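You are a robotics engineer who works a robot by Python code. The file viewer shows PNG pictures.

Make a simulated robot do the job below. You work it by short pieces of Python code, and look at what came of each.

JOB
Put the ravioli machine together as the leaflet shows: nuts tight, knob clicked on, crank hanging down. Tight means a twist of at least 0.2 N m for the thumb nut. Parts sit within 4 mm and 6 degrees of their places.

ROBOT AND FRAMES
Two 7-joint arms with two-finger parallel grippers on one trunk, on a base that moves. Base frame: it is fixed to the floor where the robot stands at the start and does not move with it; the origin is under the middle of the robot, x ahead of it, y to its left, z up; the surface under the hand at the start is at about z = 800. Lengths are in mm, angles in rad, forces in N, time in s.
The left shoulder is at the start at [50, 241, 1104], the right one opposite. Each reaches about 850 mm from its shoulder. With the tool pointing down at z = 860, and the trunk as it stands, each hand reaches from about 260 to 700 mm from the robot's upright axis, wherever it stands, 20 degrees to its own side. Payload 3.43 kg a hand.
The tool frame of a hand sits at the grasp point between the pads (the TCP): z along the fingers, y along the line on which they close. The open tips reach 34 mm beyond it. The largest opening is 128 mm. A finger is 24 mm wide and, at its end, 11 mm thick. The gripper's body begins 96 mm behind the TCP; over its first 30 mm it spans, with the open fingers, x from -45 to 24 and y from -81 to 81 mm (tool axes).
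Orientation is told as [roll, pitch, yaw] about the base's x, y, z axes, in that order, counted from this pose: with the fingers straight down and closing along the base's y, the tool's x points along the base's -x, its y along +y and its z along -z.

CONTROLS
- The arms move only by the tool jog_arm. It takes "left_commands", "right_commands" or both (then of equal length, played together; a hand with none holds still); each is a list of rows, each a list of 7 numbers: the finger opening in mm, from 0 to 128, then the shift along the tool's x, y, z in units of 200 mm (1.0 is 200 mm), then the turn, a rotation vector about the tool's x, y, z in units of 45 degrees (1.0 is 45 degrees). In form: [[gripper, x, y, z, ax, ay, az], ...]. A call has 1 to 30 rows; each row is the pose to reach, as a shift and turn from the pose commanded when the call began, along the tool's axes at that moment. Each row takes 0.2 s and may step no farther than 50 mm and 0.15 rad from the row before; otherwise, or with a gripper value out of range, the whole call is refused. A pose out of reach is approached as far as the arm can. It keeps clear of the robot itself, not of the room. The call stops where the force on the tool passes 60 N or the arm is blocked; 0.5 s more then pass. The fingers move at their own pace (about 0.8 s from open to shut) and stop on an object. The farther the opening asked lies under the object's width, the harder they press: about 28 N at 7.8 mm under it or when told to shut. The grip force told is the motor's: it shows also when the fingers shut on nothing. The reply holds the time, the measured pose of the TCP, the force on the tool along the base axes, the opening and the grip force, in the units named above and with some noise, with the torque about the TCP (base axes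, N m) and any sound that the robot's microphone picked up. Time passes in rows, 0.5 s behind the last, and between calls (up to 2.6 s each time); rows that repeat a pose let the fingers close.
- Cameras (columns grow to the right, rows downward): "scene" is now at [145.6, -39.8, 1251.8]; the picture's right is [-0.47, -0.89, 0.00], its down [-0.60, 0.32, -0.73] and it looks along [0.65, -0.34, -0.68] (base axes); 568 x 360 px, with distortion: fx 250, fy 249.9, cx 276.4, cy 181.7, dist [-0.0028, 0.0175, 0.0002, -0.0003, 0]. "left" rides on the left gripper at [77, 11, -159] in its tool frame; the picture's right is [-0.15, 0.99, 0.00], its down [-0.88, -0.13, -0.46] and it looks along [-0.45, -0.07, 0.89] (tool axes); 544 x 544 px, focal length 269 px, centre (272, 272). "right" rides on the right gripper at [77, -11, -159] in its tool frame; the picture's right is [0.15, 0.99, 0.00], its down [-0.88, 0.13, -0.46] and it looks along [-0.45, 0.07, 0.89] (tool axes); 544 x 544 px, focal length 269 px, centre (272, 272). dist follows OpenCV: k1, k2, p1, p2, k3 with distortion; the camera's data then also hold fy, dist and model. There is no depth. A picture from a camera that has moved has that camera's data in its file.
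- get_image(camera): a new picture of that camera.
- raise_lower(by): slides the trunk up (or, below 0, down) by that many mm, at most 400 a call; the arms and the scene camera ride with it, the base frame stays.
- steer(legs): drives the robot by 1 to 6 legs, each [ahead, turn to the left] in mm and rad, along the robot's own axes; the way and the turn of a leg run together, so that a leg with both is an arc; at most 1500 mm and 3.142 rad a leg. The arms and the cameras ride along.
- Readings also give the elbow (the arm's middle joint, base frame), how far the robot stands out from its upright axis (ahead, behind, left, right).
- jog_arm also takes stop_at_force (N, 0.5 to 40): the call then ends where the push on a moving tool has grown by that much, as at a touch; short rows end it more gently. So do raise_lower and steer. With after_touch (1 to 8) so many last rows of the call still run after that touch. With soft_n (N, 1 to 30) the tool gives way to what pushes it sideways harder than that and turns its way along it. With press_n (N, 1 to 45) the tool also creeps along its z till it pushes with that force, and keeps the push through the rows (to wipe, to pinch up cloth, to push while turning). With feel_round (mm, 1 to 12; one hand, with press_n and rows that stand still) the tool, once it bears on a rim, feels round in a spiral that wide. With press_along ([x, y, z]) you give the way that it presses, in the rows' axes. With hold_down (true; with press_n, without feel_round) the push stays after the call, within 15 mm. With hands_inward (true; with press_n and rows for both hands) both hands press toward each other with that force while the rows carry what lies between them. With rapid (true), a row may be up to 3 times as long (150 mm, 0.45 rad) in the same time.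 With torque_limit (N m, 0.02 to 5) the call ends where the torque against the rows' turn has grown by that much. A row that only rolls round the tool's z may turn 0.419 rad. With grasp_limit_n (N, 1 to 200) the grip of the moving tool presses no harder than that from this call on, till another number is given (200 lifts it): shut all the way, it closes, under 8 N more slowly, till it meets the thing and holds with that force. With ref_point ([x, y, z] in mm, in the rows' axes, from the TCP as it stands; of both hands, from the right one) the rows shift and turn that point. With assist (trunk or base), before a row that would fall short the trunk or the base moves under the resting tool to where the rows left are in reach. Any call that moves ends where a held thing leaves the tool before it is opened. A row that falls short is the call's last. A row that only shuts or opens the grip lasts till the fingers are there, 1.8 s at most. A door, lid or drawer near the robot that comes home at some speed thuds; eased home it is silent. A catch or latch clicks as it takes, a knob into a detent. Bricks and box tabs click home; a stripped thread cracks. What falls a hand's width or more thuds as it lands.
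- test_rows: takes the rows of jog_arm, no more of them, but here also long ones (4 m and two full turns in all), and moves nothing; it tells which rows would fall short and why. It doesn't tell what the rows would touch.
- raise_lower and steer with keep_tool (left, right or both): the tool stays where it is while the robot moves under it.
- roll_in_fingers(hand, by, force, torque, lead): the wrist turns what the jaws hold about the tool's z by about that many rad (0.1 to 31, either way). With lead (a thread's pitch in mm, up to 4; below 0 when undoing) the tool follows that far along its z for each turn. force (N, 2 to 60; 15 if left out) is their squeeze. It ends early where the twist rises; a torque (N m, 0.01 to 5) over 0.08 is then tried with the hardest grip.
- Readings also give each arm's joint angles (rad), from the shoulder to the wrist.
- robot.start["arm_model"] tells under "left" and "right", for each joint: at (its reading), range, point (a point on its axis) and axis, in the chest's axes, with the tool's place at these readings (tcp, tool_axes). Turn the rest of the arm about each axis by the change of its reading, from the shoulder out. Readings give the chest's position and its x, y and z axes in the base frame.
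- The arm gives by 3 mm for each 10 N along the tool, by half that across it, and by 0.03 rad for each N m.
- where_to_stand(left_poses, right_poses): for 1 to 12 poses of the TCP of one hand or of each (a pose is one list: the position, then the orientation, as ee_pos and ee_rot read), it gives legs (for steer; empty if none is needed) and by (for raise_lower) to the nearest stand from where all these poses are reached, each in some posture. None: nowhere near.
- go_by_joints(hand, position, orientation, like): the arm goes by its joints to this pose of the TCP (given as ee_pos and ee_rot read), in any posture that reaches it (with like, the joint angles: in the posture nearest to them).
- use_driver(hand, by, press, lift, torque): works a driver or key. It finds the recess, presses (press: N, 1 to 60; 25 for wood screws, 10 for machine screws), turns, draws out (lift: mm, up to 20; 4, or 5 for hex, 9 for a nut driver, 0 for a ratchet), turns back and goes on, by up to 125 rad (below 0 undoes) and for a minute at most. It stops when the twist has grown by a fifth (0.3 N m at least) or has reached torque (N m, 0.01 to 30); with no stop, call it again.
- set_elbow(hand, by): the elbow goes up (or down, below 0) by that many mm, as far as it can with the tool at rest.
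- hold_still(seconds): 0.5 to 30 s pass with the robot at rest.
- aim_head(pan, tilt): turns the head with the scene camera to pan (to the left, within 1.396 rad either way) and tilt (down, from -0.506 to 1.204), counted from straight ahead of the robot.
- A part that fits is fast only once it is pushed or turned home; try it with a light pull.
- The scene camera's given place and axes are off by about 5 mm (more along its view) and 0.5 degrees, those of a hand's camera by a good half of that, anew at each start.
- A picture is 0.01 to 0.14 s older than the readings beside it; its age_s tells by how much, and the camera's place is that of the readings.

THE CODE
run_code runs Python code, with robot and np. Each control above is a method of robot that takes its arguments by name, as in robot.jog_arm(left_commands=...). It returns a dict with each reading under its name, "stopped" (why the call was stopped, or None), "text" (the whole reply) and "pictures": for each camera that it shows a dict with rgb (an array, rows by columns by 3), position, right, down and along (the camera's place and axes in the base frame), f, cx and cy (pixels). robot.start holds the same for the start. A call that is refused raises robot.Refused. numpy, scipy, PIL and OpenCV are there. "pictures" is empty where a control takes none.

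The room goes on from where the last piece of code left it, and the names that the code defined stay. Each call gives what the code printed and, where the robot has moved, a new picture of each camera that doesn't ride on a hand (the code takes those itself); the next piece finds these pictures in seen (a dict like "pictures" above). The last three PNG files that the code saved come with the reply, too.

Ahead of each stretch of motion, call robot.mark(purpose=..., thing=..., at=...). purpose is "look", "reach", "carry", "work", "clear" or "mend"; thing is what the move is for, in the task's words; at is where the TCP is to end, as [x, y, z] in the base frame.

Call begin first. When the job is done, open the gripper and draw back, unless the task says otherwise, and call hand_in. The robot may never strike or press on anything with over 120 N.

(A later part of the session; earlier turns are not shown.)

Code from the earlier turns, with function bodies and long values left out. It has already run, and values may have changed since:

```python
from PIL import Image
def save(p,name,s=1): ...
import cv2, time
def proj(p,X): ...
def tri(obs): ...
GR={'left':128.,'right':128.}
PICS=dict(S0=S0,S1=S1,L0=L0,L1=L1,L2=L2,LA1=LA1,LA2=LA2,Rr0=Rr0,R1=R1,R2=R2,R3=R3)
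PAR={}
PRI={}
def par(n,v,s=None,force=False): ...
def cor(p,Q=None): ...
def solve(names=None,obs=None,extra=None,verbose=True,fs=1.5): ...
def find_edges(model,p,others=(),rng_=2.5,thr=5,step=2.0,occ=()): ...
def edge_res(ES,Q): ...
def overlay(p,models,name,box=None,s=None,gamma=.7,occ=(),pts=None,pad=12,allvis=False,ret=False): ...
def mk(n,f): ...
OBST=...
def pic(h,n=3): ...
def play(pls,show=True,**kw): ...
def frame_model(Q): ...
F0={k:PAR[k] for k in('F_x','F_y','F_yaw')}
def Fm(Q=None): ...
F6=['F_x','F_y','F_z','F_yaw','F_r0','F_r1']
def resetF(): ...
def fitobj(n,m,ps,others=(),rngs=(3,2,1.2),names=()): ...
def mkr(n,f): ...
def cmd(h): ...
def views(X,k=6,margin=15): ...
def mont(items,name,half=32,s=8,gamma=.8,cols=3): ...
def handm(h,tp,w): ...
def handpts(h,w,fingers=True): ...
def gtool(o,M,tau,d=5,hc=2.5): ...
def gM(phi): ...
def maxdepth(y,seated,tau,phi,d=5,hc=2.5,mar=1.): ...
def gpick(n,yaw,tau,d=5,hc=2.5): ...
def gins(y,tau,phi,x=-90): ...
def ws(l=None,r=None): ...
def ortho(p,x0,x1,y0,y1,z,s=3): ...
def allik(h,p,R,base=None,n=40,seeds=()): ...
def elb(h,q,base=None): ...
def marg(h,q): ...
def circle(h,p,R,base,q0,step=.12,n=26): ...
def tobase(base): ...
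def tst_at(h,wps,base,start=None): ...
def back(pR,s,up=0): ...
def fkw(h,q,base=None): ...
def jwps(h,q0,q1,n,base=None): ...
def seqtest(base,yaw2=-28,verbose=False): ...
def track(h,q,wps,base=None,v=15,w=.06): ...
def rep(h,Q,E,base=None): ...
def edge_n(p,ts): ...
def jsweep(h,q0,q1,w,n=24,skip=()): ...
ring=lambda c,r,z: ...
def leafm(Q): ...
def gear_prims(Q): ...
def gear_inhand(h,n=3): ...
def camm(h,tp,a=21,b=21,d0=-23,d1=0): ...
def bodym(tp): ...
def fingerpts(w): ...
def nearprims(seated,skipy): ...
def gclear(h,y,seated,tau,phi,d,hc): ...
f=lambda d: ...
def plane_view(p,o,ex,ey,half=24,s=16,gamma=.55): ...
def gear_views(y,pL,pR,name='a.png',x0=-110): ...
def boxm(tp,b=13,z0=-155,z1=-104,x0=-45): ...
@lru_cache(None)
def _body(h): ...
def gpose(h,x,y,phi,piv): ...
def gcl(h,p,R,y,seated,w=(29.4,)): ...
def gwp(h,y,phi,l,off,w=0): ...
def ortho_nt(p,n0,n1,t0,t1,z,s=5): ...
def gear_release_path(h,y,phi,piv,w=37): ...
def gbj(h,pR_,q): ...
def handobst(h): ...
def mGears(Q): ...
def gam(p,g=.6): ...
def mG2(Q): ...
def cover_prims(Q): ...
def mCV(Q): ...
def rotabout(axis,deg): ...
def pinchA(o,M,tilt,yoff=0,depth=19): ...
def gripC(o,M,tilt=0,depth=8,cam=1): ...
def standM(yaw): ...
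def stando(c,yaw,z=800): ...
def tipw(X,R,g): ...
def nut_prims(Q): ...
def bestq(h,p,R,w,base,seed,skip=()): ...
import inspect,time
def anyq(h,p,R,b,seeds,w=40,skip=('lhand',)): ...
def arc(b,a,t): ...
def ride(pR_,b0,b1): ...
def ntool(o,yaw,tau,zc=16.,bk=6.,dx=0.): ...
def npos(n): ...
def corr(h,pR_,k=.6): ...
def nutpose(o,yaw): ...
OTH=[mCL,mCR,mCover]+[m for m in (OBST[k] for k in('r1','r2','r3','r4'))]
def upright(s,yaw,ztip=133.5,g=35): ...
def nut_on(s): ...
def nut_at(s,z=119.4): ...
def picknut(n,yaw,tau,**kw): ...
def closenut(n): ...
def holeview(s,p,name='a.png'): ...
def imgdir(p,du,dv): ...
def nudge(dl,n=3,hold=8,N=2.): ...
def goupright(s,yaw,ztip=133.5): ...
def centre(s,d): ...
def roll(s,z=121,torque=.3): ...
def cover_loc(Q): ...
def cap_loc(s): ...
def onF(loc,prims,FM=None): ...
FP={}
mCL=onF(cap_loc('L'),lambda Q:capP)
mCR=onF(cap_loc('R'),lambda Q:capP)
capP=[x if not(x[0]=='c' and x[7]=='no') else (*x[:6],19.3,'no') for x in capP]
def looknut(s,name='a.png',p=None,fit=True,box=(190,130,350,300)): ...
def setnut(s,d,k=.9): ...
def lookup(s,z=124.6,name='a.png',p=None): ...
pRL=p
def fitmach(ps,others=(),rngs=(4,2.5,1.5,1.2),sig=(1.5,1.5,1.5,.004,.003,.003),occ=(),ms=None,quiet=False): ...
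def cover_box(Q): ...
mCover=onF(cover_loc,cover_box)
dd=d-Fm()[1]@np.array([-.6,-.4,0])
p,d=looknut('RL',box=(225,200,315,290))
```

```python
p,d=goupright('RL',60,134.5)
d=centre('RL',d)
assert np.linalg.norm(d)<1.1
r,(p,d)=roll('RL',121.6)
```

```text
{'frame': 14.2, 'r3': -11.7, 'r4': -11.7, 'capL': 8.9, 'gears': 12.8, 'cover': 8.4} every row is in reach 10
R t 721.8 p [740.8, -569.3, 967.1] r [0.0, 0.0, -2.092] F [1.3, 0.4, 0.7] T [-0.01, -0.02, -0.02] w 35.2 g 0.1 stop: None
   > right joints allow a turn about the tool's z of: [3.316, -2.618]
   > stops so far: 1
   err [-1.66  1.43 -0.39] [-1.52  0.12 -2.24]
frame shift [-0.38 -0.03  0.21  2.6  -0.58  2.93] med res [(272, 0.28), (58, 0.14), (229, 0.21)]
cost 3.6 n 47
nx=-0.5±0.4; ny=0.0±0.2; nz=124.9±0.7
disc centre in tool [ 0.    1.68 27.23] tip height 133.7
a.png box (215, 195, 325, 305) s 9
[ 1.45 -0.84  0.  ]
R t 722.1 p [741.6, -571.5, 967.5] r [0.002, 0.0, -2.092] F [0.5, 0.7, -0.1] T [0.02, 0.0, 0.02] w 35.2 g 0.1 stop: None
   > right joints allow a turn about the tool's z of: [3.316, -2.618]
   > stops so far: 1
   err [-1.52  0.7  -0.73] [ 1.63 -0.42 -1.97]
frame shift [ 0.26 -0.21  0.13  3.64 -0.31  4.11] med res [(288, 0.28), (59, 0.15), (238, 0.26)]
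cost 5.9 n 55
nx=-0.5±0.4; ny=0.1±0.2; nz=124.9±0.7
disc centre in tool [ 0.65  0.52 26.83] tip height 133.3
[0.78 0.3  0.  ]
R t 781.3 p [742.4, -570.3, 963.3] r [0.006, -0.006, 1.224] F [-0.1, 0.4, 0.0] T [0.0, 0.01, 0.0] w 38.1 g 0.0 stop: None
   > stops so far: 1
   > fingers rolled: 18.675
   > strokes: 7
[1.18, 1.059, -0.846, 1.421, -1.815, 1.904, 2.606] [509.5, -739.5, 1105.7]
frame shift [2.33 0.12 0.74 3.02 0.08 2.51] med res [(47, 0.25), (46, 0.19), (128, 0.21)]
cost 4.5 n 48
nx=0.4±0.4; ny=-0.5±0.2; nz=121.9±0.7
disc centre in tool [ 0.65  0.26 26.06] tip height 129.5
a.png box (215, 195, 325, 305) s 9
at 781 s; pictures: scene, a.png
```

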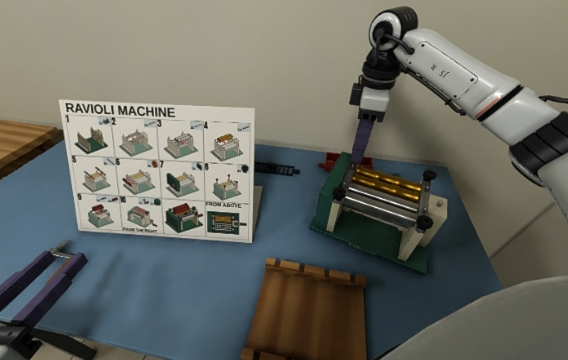

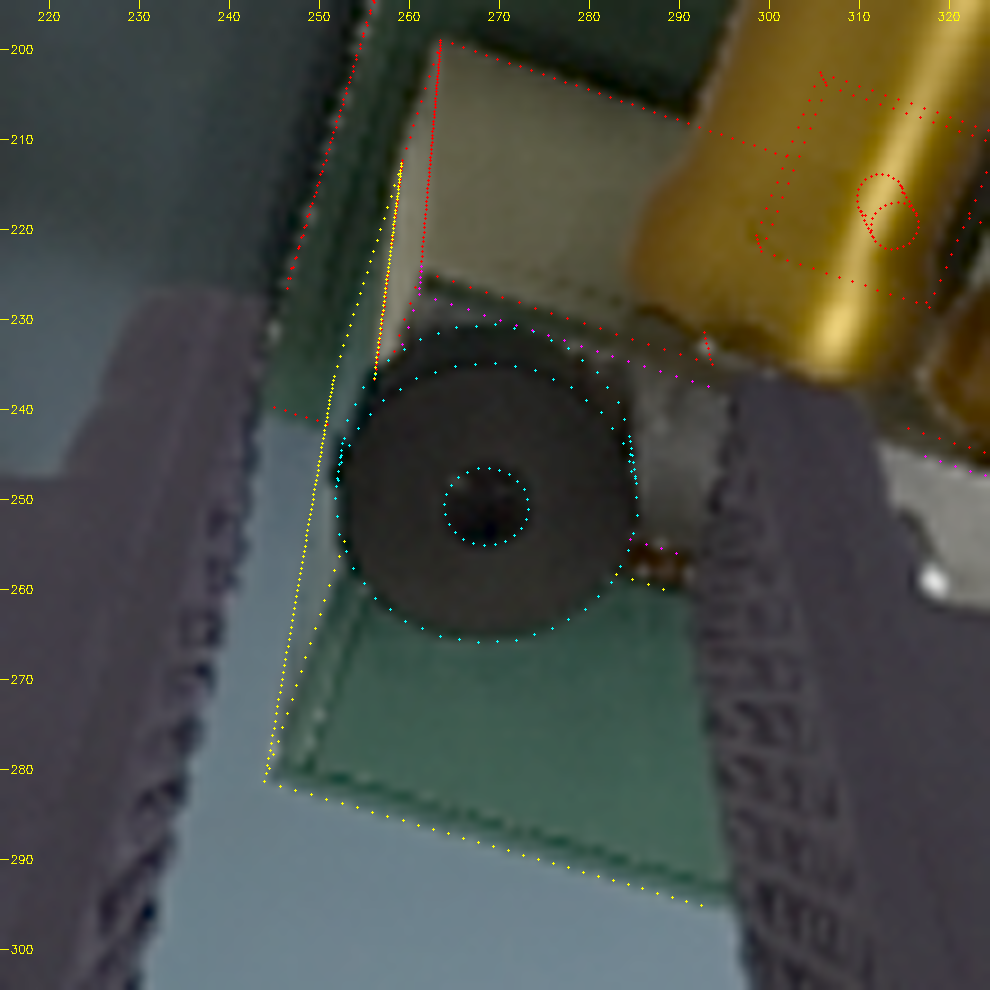

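```python
print(OBST['r3'](PAR)[2],OBST['r2'](PAR)[2])
pc,Rc=cmd('right'); play({'right':[(pc+[0,0,1.5]+.6*d,Rc,GR['right'])]})
r,(p,d)=roll('RL',119.4)
```

```text
[('c', 0, 0, 0, 12.4, -69.78596091526602, 69.78596091526602, 'no'), ('c', 0, 0, 0, 14.65650845721655, -70.78596091526602, -63.78596091526602, 'notop'), ('c', 0, 0, 0, 14.65650845721655, 63.78596091526602, 70.78596091526602, 'nobot'), ('c', 0, 0, 0, 14.65650845721655, -28, -18, 'nobot notop'), ('c', 0, 0, 0, 14.65650845721655, 18, 28, 'nobot notop'), ('c', 0, 0, 0, 82.28173070146605, -58, -34, 'nobot notop'), ('c', 0, 0, 0, 82.28173070146605, -12, 12, 'nobot notop'), ('c', 0, 0, 0, 82.28173070146605, 34, 58, 'nobot notop'), ('c', 0, 0, 0, 3.8, 70.78596091526602, 87.62462756437284, 'nobot'), ('c', 0, 0, 0, 3.8, -90, -70.78596091526602, 'nobot notop'), ('c', 0, 0, 0, 3.8, -107.48313884870669, -90, 'notop')] [('c', 0, 0, 0, 14.72989646202298, -70.78596091526602, 70.78596091526602), ('c', 0, 0, 0, 3.8, 70.78596091526602, 87.62462756437284, 'nobot'), ('c', 0, 0, 0, 3.8, -90, -70.78596091526602, 'nobot notop'), ('c', 0, 0, 0, 3.8, -107.48313884870669, -90, 'notop')]
R t 781.8 p [743.5, -570.1, 965.1] r [0.006, -0.006, 1.224] F [-0.7, 0.0, -0.3] T [0.01, 0.01, -0.02] w 38.1 g 0.0 stop: None
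   > right joints allow a turn about the tool's z of: [0.349, -5.585]
   > stops so far: 1
   err [0.83 0.95 0.04] [ 1.69  0.79 -1.3 ]
R t 825.4 p [742.3, -571.1, 963.4] r [-0.013, -0.008, 2.867] F [0.9, 0.2, -0.8] T [0.02, 0.0, 0.05] w 38.4 g 0.1 stop: the twist at the wrist rose to the torque asked for
   > stops so far: 1
   > fingers rolled: 7.697
   > strokes: 5
   > stopped: the twist at the wrist rose to the torque asked for
[1.192, 1.068, -0.871, 1.421, -1.801, 1.892, 0.965] [509.6, -739.4, 1110.4]
frame shift [-0.88 -0.56 -0.37  1.34  2.09  3.2 ] med res [(72, 0.37), (68, 0.26), (56, 0.53)]
cost 5.7 n 66
nx=-0.8±0.2; ny=-0.6±0.3; nz=119.4±0.7
disc centre in tool [-0.92 -0.19 28.33] tip height 129.4
a.png box (215, 195, 325, 305) s 9
at 825 s; pictures: scene, a.png
```

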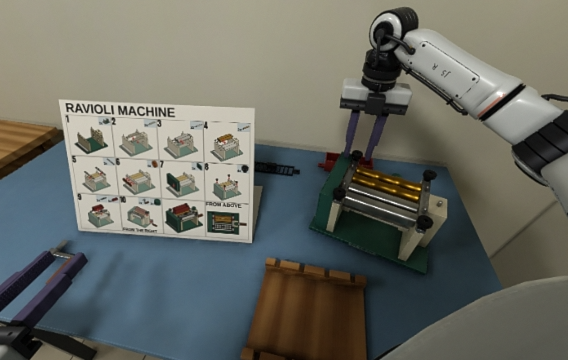

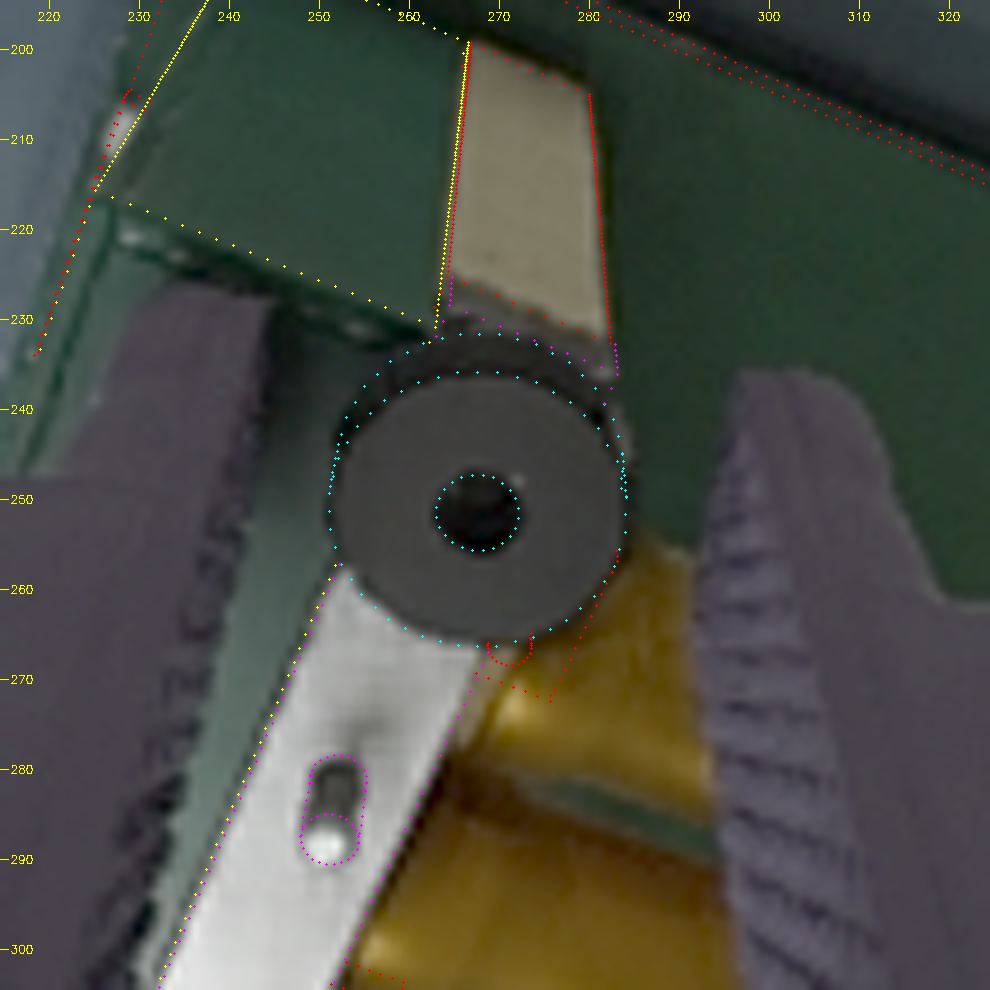

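```python
for a,b in(('cvD','bD'),('cvW','bW'),('cvH','bH')): par(a,PAR[b],1,True)
PAR['bW']=13.
def cover_box(Q): return [('b',0,Q['cvD'],-Q['cvW'],Q['cvW'],0,Q['cvH'])]
mCover=onF(cover_loc,cover_box); OTH[2]=mCover; OBST['cover']=mCover
resetF(); OBST['nRL']=nut_at('RL'); OTH.append(OBST['nRL'])
print(OBST['r3'](PAR)[2][5])
print(p['name']); save(gam(p),'r.png',2)
print(OBST['guard'](PAR),OBST['hopper'](PAR),OBST['knob'](PAR),OBST['crank'](PAR))
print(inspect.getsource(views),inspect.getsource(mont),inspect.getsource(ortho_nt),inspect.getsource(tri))
print(views([858,-360,810])); print(views([845,-592,820])); print(views([785,-715,810]))
```

```text
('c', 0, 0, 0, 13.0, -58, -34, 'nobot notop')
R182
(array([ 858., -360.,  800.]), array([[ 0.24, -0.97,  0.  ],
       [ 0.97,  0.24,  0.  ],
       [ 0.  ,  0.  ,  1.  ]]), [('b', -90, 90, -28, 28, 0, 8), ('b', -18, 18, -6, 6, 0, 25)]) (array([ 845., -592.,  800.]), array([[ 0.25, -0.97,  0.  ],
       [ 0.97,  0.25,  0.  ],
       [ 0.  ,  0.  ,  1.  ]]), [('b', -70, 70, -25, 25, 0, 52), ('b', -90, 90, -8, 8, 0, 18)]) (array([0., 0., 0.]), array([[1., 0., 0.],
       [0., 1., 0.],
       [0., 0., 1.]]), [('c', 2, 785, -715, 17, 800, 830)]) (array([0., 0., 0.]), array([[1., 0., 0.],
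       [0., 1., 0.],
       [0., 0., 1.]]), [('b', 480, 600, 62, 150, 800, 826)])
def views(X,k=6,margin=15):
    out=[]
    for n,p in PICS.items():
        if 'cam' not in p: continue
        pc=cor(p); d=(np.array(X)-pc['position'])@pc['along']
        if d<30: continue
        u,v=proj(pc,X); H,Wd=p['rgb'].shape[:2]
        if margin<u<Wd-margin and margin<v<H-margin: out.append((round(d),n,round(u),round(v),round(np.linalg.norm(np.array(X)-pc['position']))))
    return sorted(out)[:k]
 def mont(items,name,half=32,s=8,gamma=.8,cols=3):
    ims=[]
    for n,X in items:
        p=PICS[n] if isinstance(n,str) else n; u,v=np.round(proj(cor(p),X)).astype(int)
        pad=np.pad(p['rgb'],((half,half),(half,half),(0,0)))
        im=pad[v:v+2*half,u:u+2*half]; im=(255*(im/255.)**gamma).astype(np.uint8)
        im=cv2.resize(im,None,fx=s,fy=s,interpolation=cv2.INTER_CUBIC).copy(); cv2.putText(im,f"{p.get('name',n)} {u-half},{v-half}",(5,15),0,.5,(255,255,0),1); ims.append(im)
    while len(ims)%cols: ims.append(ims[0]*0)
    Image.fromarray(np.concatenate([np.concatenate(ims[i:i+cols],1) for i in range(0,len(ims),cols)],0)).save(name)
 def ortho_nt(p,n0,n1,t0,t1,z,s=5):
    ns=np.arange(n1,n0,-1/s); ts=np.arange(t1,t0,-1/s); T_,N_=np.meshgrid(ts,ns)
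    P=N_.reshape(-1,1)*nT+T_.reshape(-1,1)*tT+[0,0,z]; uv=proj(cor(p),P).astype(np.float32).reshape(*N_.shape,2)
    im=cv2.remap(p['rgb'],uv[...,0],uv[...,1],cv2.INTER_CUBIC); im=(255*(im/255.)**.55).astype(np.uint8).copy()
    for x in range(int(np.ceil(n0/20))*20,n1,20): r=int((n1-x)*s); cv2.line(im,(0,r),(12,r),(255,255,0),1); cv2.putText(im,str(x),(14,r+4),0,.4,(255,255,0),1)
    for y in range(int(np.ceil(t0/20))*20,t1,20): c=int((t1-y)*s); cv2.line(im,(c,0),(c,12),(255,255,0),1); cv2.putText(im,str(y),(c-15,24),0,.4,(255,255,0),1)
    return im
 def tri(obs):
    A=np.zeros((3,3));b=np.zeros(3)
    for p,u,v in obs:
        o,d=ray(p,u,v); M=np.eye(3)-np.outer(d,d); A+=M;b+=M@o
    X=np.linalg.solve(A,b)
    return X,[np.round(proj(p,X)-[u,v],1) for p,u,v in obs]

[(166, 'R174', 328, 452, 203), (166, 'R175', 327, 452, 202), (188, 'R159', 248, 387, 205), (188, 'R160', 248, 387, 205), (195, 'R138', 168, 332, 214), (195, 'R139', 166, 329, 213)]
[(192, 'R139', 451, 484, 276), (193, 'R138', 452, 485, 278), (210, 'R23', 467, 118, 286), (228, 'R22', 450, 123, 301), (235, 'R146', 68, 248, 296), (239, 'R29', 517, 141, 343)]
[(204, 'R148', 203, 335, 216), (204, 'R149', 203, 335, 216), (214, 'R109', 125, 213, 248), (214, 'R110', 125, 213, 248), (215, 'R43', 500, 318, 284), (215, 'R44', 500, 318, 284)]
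at 825 s; pictures: r.png
```

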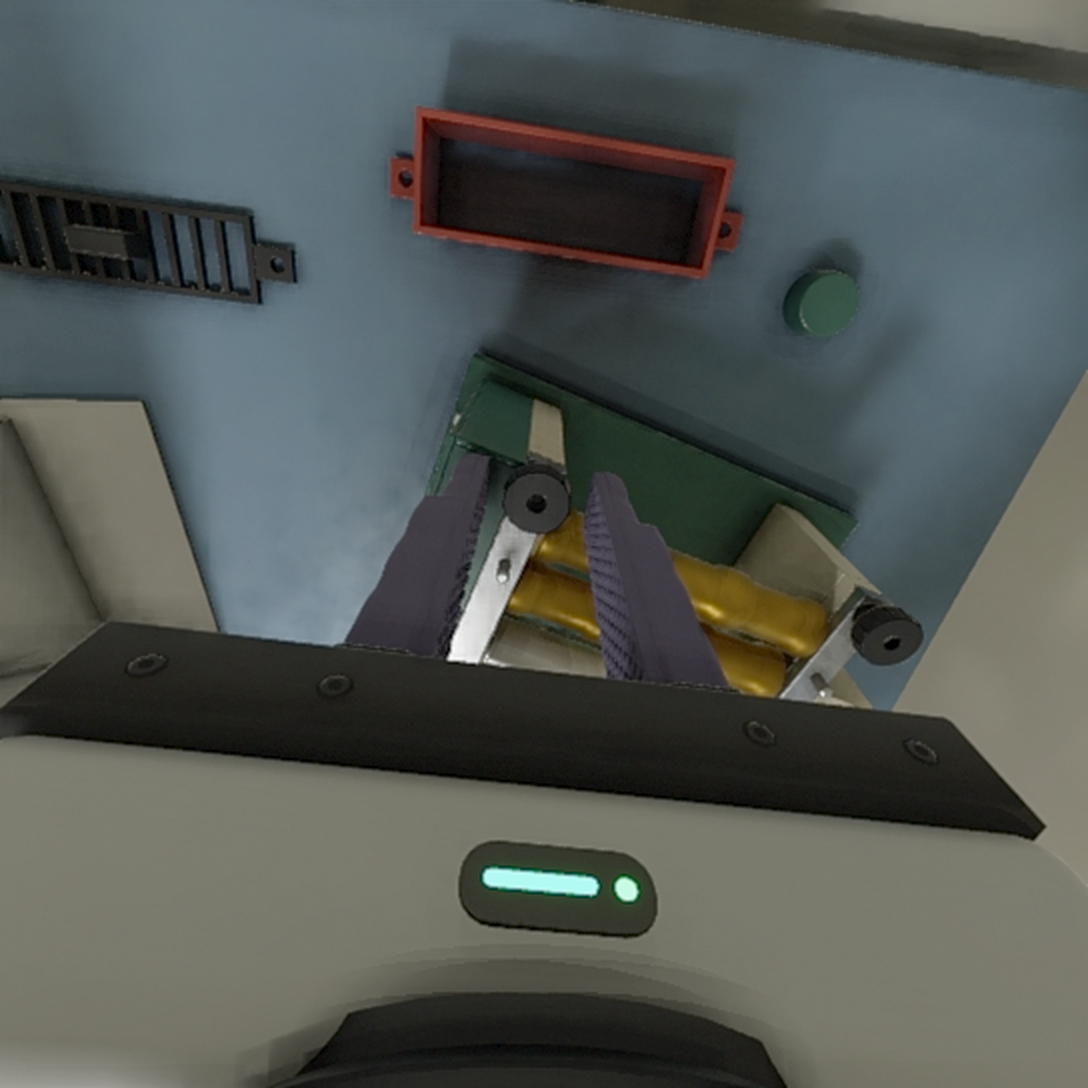

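```python
o,M,_=OBST['leaflet'](PAR)
def leafview(p,x0,x1,y0,y1,s=6):
    xs=np.arange(x0,x1,1/s); ys=np.arange(y1,y0,-1/s); X_,Y_=np.meshgrid(xs,ys)
    P=o+X_.reshape(-1,1)*M[:,0]+Y_.reshape(-1,1)*M[:,1]; uv=proj(cor(p),P).astype(np.float32).reshape(*X_.shape,2)
    return cv2.remap(p['rgb'],uv[...,0],uv[...,1],cv2.INTER_CUBIC)
pL=pic('left',6); save(pL,'l.png',2)
for c in([55,50],[160,50],[265,50],[365,50]): print(views(o+M@[*c,0],k=5))
```

```text
[(176, 'LA2', 490, 65, 265), (274, 'L112', 90, 285, 331), (282, 'L70', 206, 184, 305), (282, 'L71', 206, 184, 305), (282, 'L72', 206, 184, 305)]
[(127, 'R52', 493, 112, 181), (155, 'R50', 455, 118, 207), (182, 'R24', 514, 165, 255), (183, 'LA2', 330, 92, 224), (286, 'L112', 193, 260, 298)]
[(174, 'R52', 415, 299, 198), (185, 'R26', 500, 329, 246), (190, 'LA2', 180, 116, 229), (202, 'R50', 398, 278, 223), (212, 'R24', 472, 307, 266)]
[(160, 'R12', 500, 213, 213), (160, 'R15', 500, 213, 213), (188, 'R11', 467, 201, 237), (196, 'LA2', 48, 138, 273), (214, 'R26', 462, 441, 295)]
at 825 s; pictures: l.png
```

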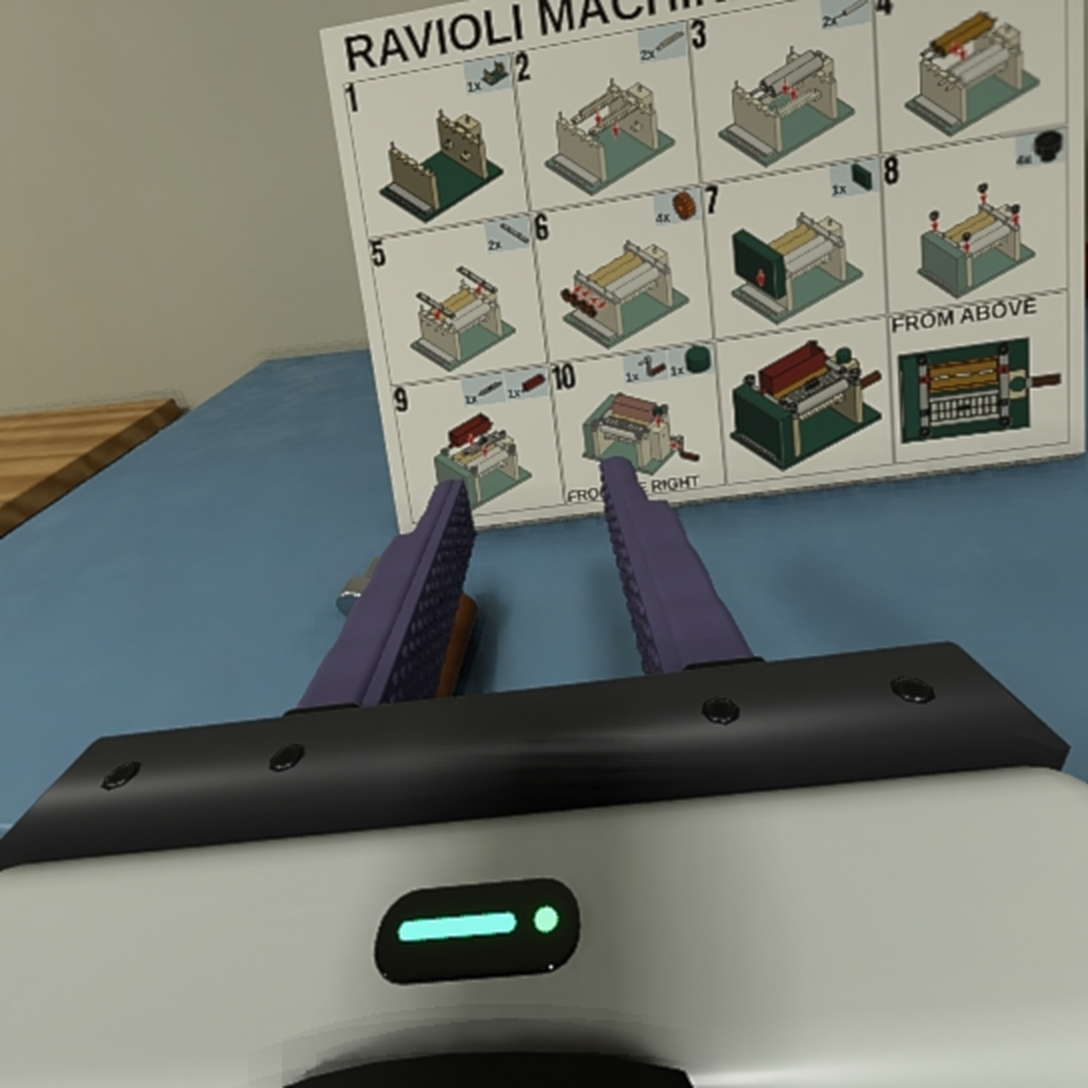

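```python
A=np.concatenate([leafview(PICS['LA2'],5,210,5,100,7),leafview(PICS['R52'] ,5,210,5,100,7)],0); Image.fromarray(A).save('a.png')
B=np.concatenate([leafview(PICS['LA2'],205,415,5,100,7),leafview(PICS['R52'],205,415,5,100,7)],0); Image.fromarray(B).save('b.png')
C_=np.concatenate([leafview(PICS['R12'],305,415,5,100,7),leafview(PICS['R11'],305,415,5,100,7)],1); Image.fromarray(C_).save('c.png')
```

```text
at 825 s; pictures: a.png, b.png, c.png
```

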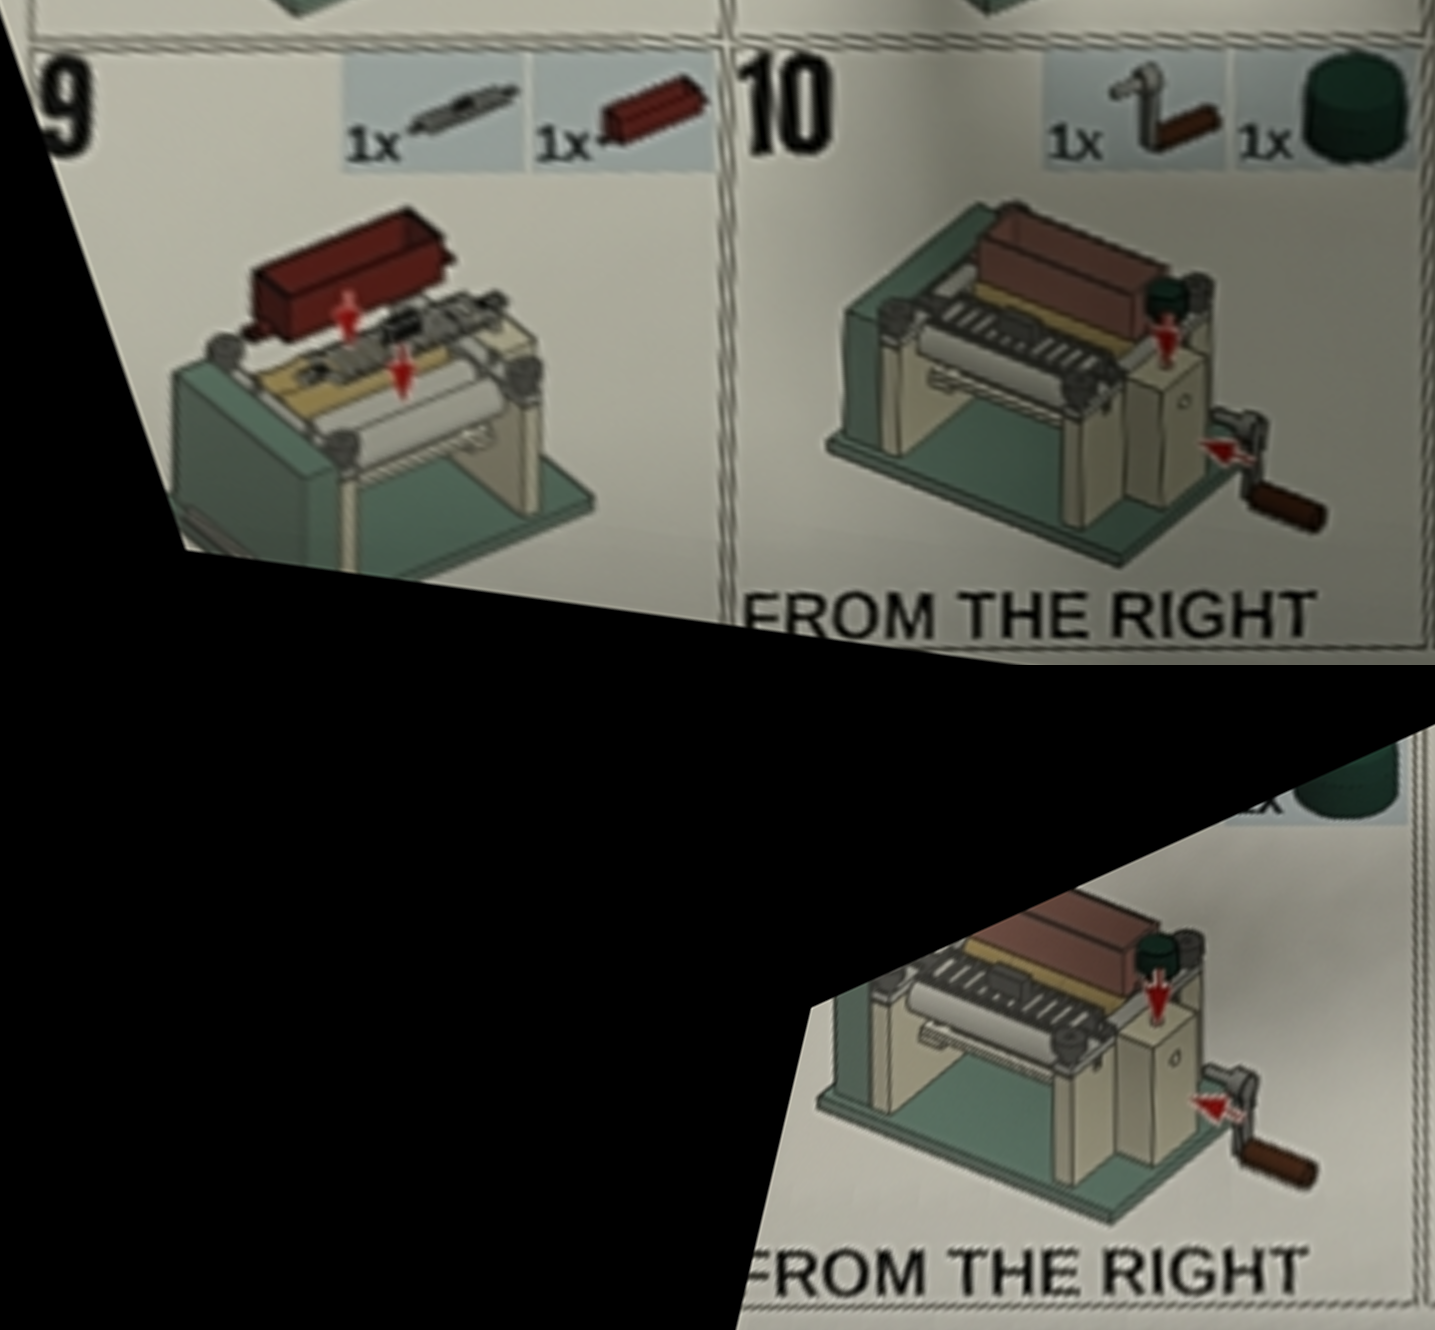

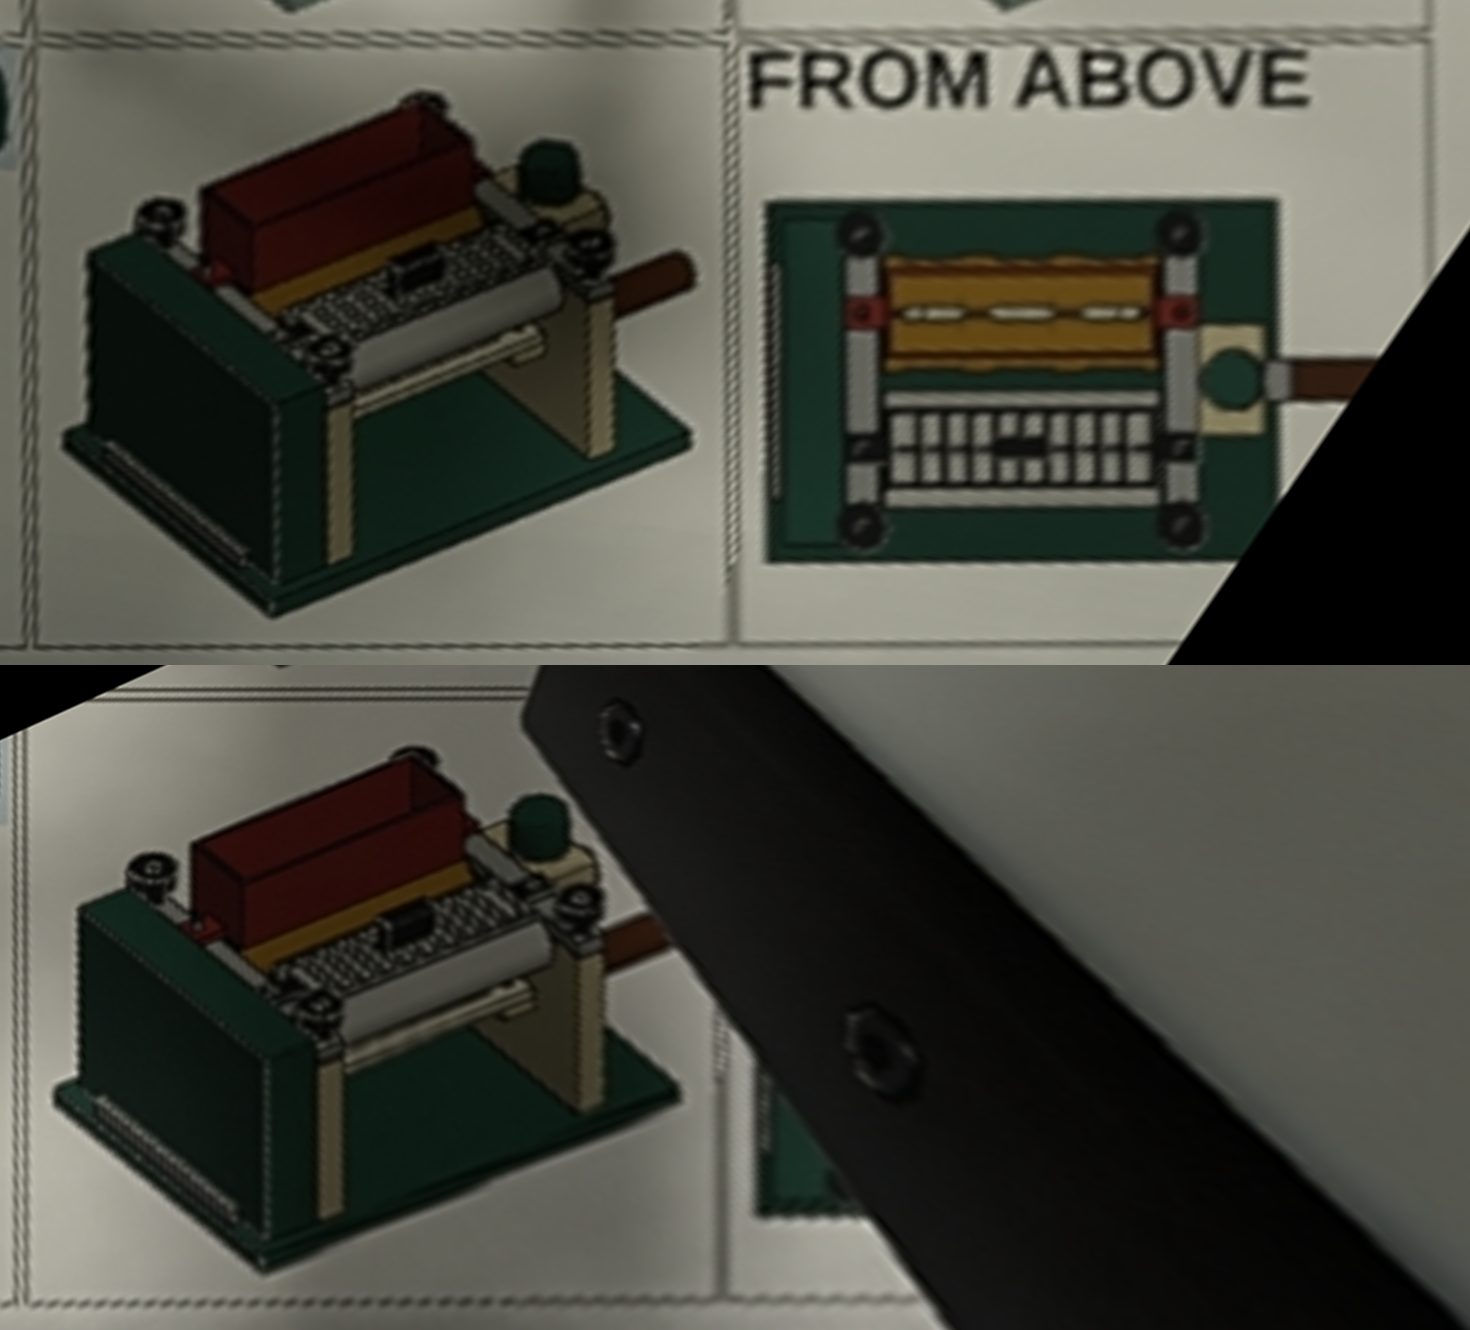

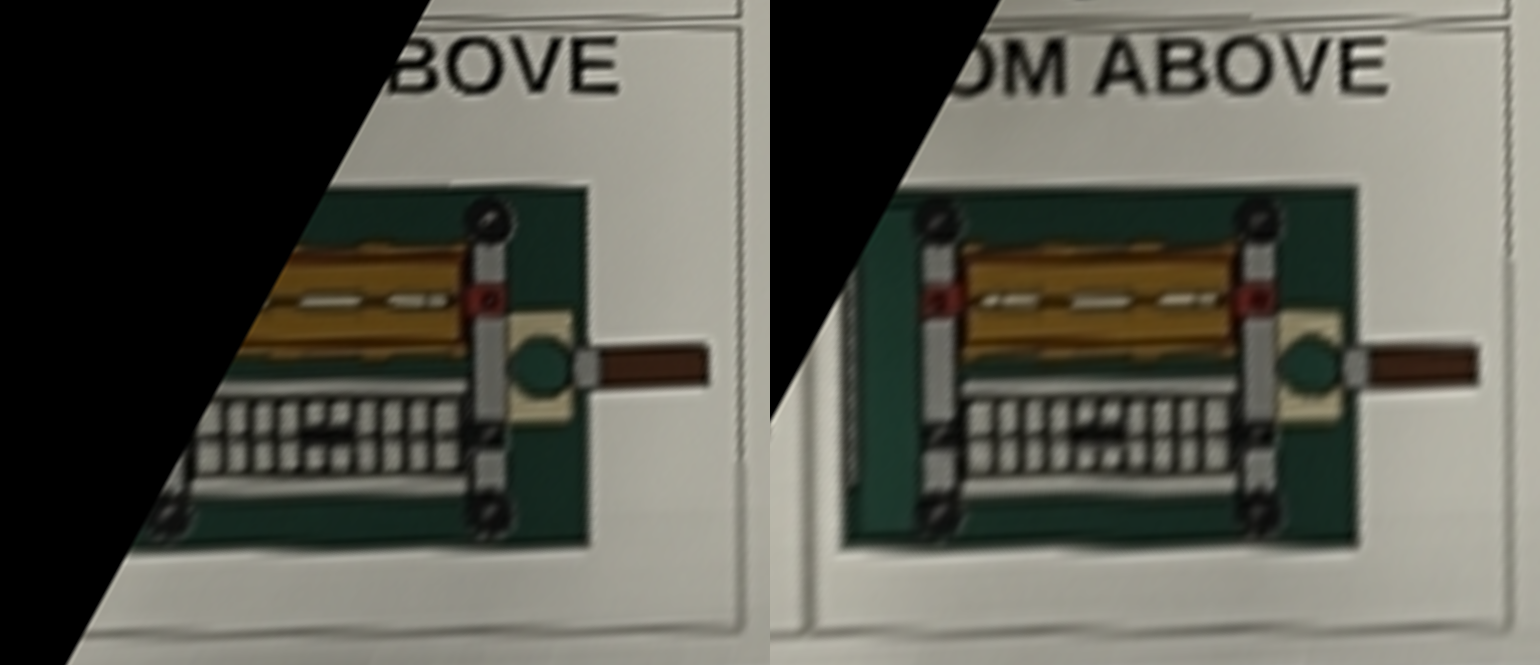

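```python
Gc=[858,-360,810]
mont([('R161',Gc),('R176',Gc),('R182',Gc),('R107',Gc),('R171',Gc),('R150',Gc)],'a.png',half=70,s=4,gamma=.5)
Hc=[845,-592,820]
mont([('R182',Hc),('R140',Hc),('R146',Hc),('R150',Hc),('R171',Hc),('R107',Hc)],'b.png',half=100,s=3,gamma=.6)
print(views(Gc,k=40))
```

```text
Traceback (most recent call last):
  File "code258", line 4, in <module>
    mont([('R182',Hc),('R140',Hc),('R146',Hc),('R150',Hc),('R171',Hc),('R107',Hc)],'b.png',half=100,s=3,gamma=.6)
    ~~~~^^^^^^^^^^^^^^^^^^^^^^^^^^^^^^^^^^^^^^^^^^^^^^^^^^^^^^^^^^^^^^^^^^^^^^^^^^^^^^^^^^^^^^^^^^^^^^^^^^^^^^^^^
  File "code94", line 8, in mont
    im=cv2.resize(im,None,fx=s,fy=s,interpolation=cv2.INTER_CUBIC).copy(); cv2.putText(im,f"{p.get('name',n)} {u-half},{v-half}",(5,15),0,.5,(255,255,0),1); ims.append(im)
       ~~~~~~~~~~^^^^^^^^^^^^^^^^^^^^^^^^^^^^^^^^^^^^^^^^^^^^^^^^^
cv2.error: OpenCV(4.12.0) /io/opencv/modules/imgproc/src/resize.cpp:4208: error: (-215:Assertion failed) !ssize.empty() in function 'resize'
at 825 s; pictures: a.png
```

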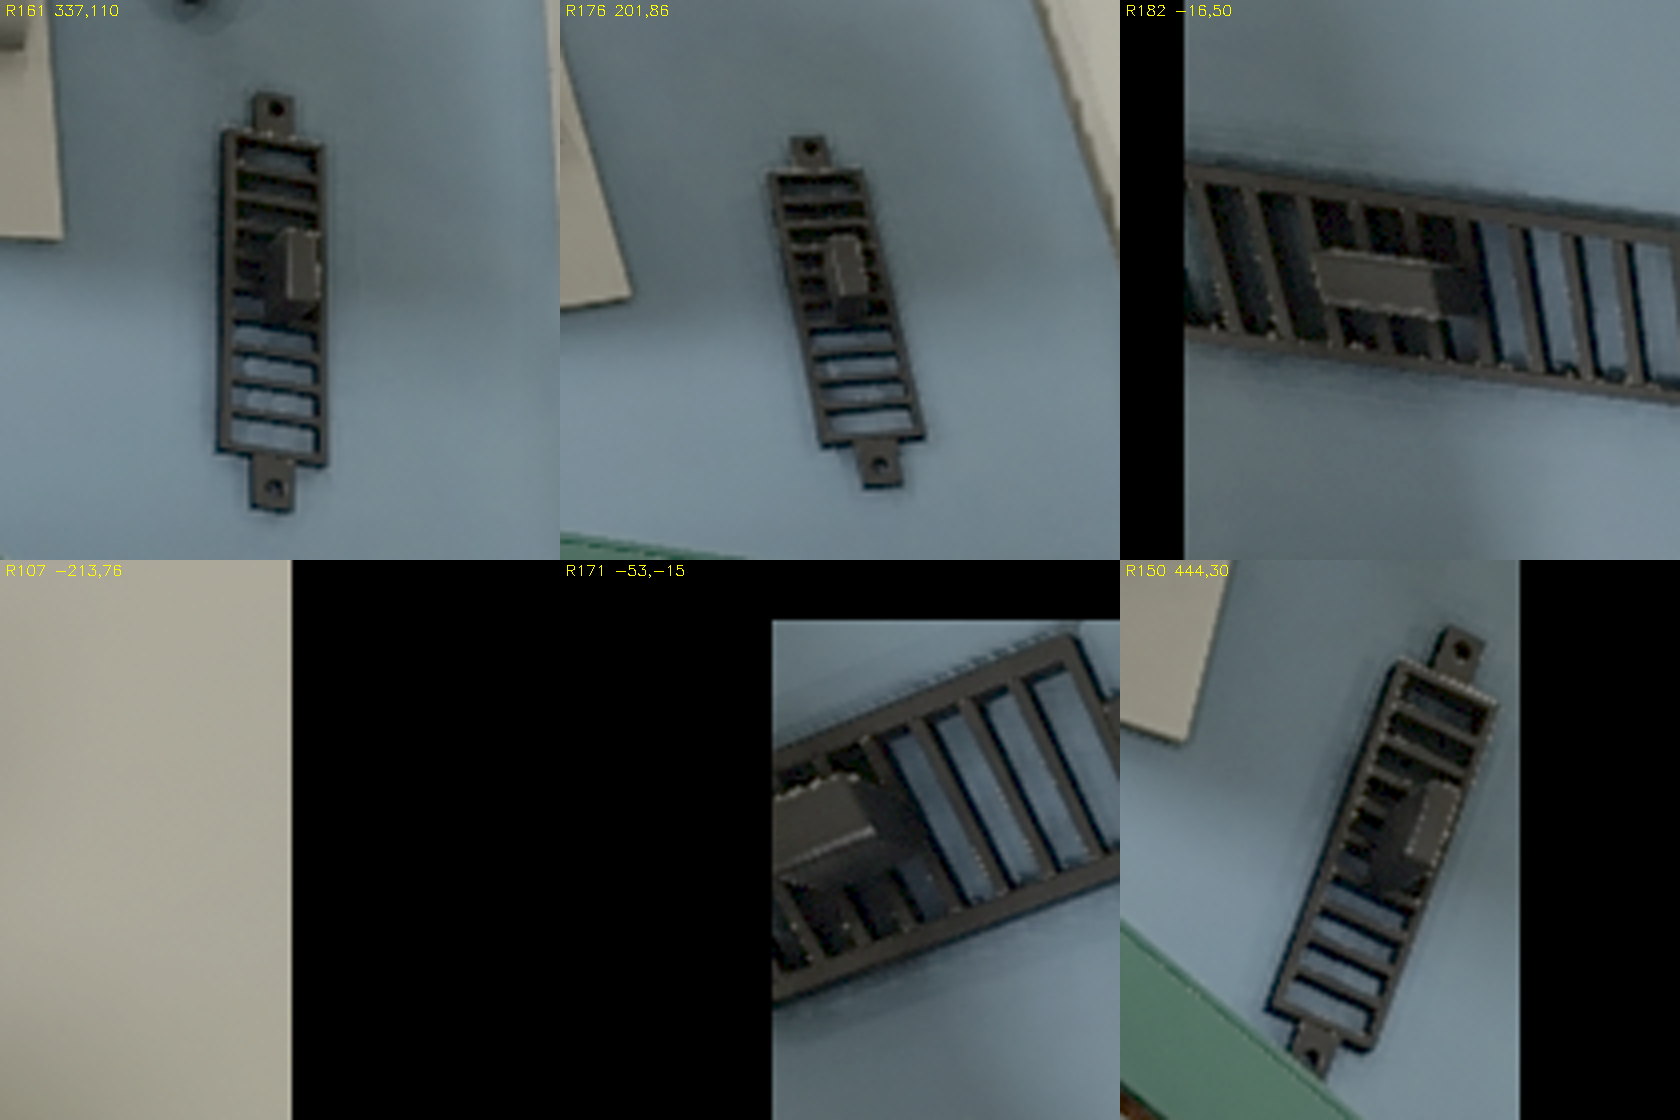

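```python
for k,v,s in[('GD_x',858,5),('GD_y',-360,5),('GD_yaw',np.radians(-103.7),.05),('GD_L',69,3),('GD_W',18,3),('GD_z0',2,2),('GD_z1',6,3),('GD_eL',89,3),('GD_eW',8,2),('GD_eH',4,2),('GD_hx',80.8,.3),('GD_hr',3.3,.5),('GD_bL',14,3),('GD_bW',5,2),('GD_bH',24,6),
             ('HP_x',845,5),('HP_y',-592,5),('HP_yaw',np.radians(-104.6),.05),('HP_L',71,3),('HP_W',23,3),('HP_z0',2,2),('HP_H',48,6),('HP_T',2.5,1),('HP_eL',89,3),('HP_eW',8,2),('HP_eH',4,2),('HP_hr',3.3,.5),
             ('KN_x',785,5),('KN_y',-715,5),('KN_yaw',0,.01),('KN_R',15,3),('KN_H',22,6)]: par(k,v,s,True)
def guard_prims(Q):
    g=lambda k:Q['GD_'+k]; L,W_=g('L'),g('W')
    return [('b',-L,L,-W_,W_,g('z0'),g('z1')),('b',L,g('eL'),-g('eW'),g('eW'),0,g('eH')),('b',-g('eL'),-L,-g('eW'),g('eW'),0,g('eH')),
            ('c',2,g('hx'),0,g('hr'),0,g('eH'),'hole'),('c',2,-g('hx'),0,g('hr'),0,g('eH'),'hole'),('b',-g('bL'),g('bL'),-g('bW'),g('bW'),g('z1'),g('bH'),'nobot')]
def hopper_prims(Q):
    g=lambda k:Q['HP_'+k]; L,W_,T,H,z0=g('L'),g('W'),g('T'),g('H'),g('z0'); hx=Q['GD_hx']
    return [('b',-L,L,-W_,-W_+T,z0,H),('b',-L,L,W_-T,W_,z0,H),('b',-L,-L+T,-W_+T,W_-T,z0,H),('b',L-T,L,-W_+T,W_-T,z0,H),
            ('b',L,g('eL'),-g('eW'),g('eW'),0,g('eH')),('b',-g('eL'),-L,-g('eW'),g('eW'),0,g('eH')),('c',2,hx,0,g('hr'),0,g('eH'),'hole'),('c',2,-hx,0,g('hr'),0,g('eH'),'hole')]
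def knob_prims(Q): return [('c',2,0,0,Q['KN_R'],0,Q['KN_H'])]
mGD=mk('GD',guard_prims); mHP=mk('HP',hopper_prims); mKN=mk('KN',knob_prims)
resetF(); MACH=[frame_model]+OTH
PG=[gam(PICS[k],.5) for k in('R137','R161','R176','R182','R171','R150','R163','R166')]
fitobj('GD',mGD,PG,MACH,rngs=(4,3,2,1.5,1.2),names=['GD_'+k for k in('L','W','z0','z1','eL','eW','eH','hx','hr','bL','bW','bH')])
overlay(PICS['R161'],[mGD],'a.png',gamma=.5); overlay(PICS['R182'],[mGD],'b.png',gamma=.5,box=(0,75,160,165)); overlay(PICS['R137'],[mGD],'c.png',gamma=.45,box=(100,215,280,345))
```

```text
cost 218.1 n 1845
GD_x=857.5±0.1; GD_y=-362.3±0.1; GD_yaw=-1.8242±0.0007; GD_L=65.2±0.1; GD_W=16.7±0.1; GD_z0=-5.3±0.2; GD_z1=6.2±0.1; GD_eL=88.4±0.1; GD_eW=7.9±0.1; GD_eH=6.1±0.1; GD_hx=81.0±0.1; GD_hr=3.4±0.1; GD_bL=14.9±0.2; GD_bW=6.2±0.1; GD_bH=23.4±0.2
a.png box (378, 120, 428, 251) s 10
b.png box (0, 75, 160, 165) s 8
c.png box (100, 215, 280, 345) s 7
at 825 s; pictures: a.png, b.png, c.png
```

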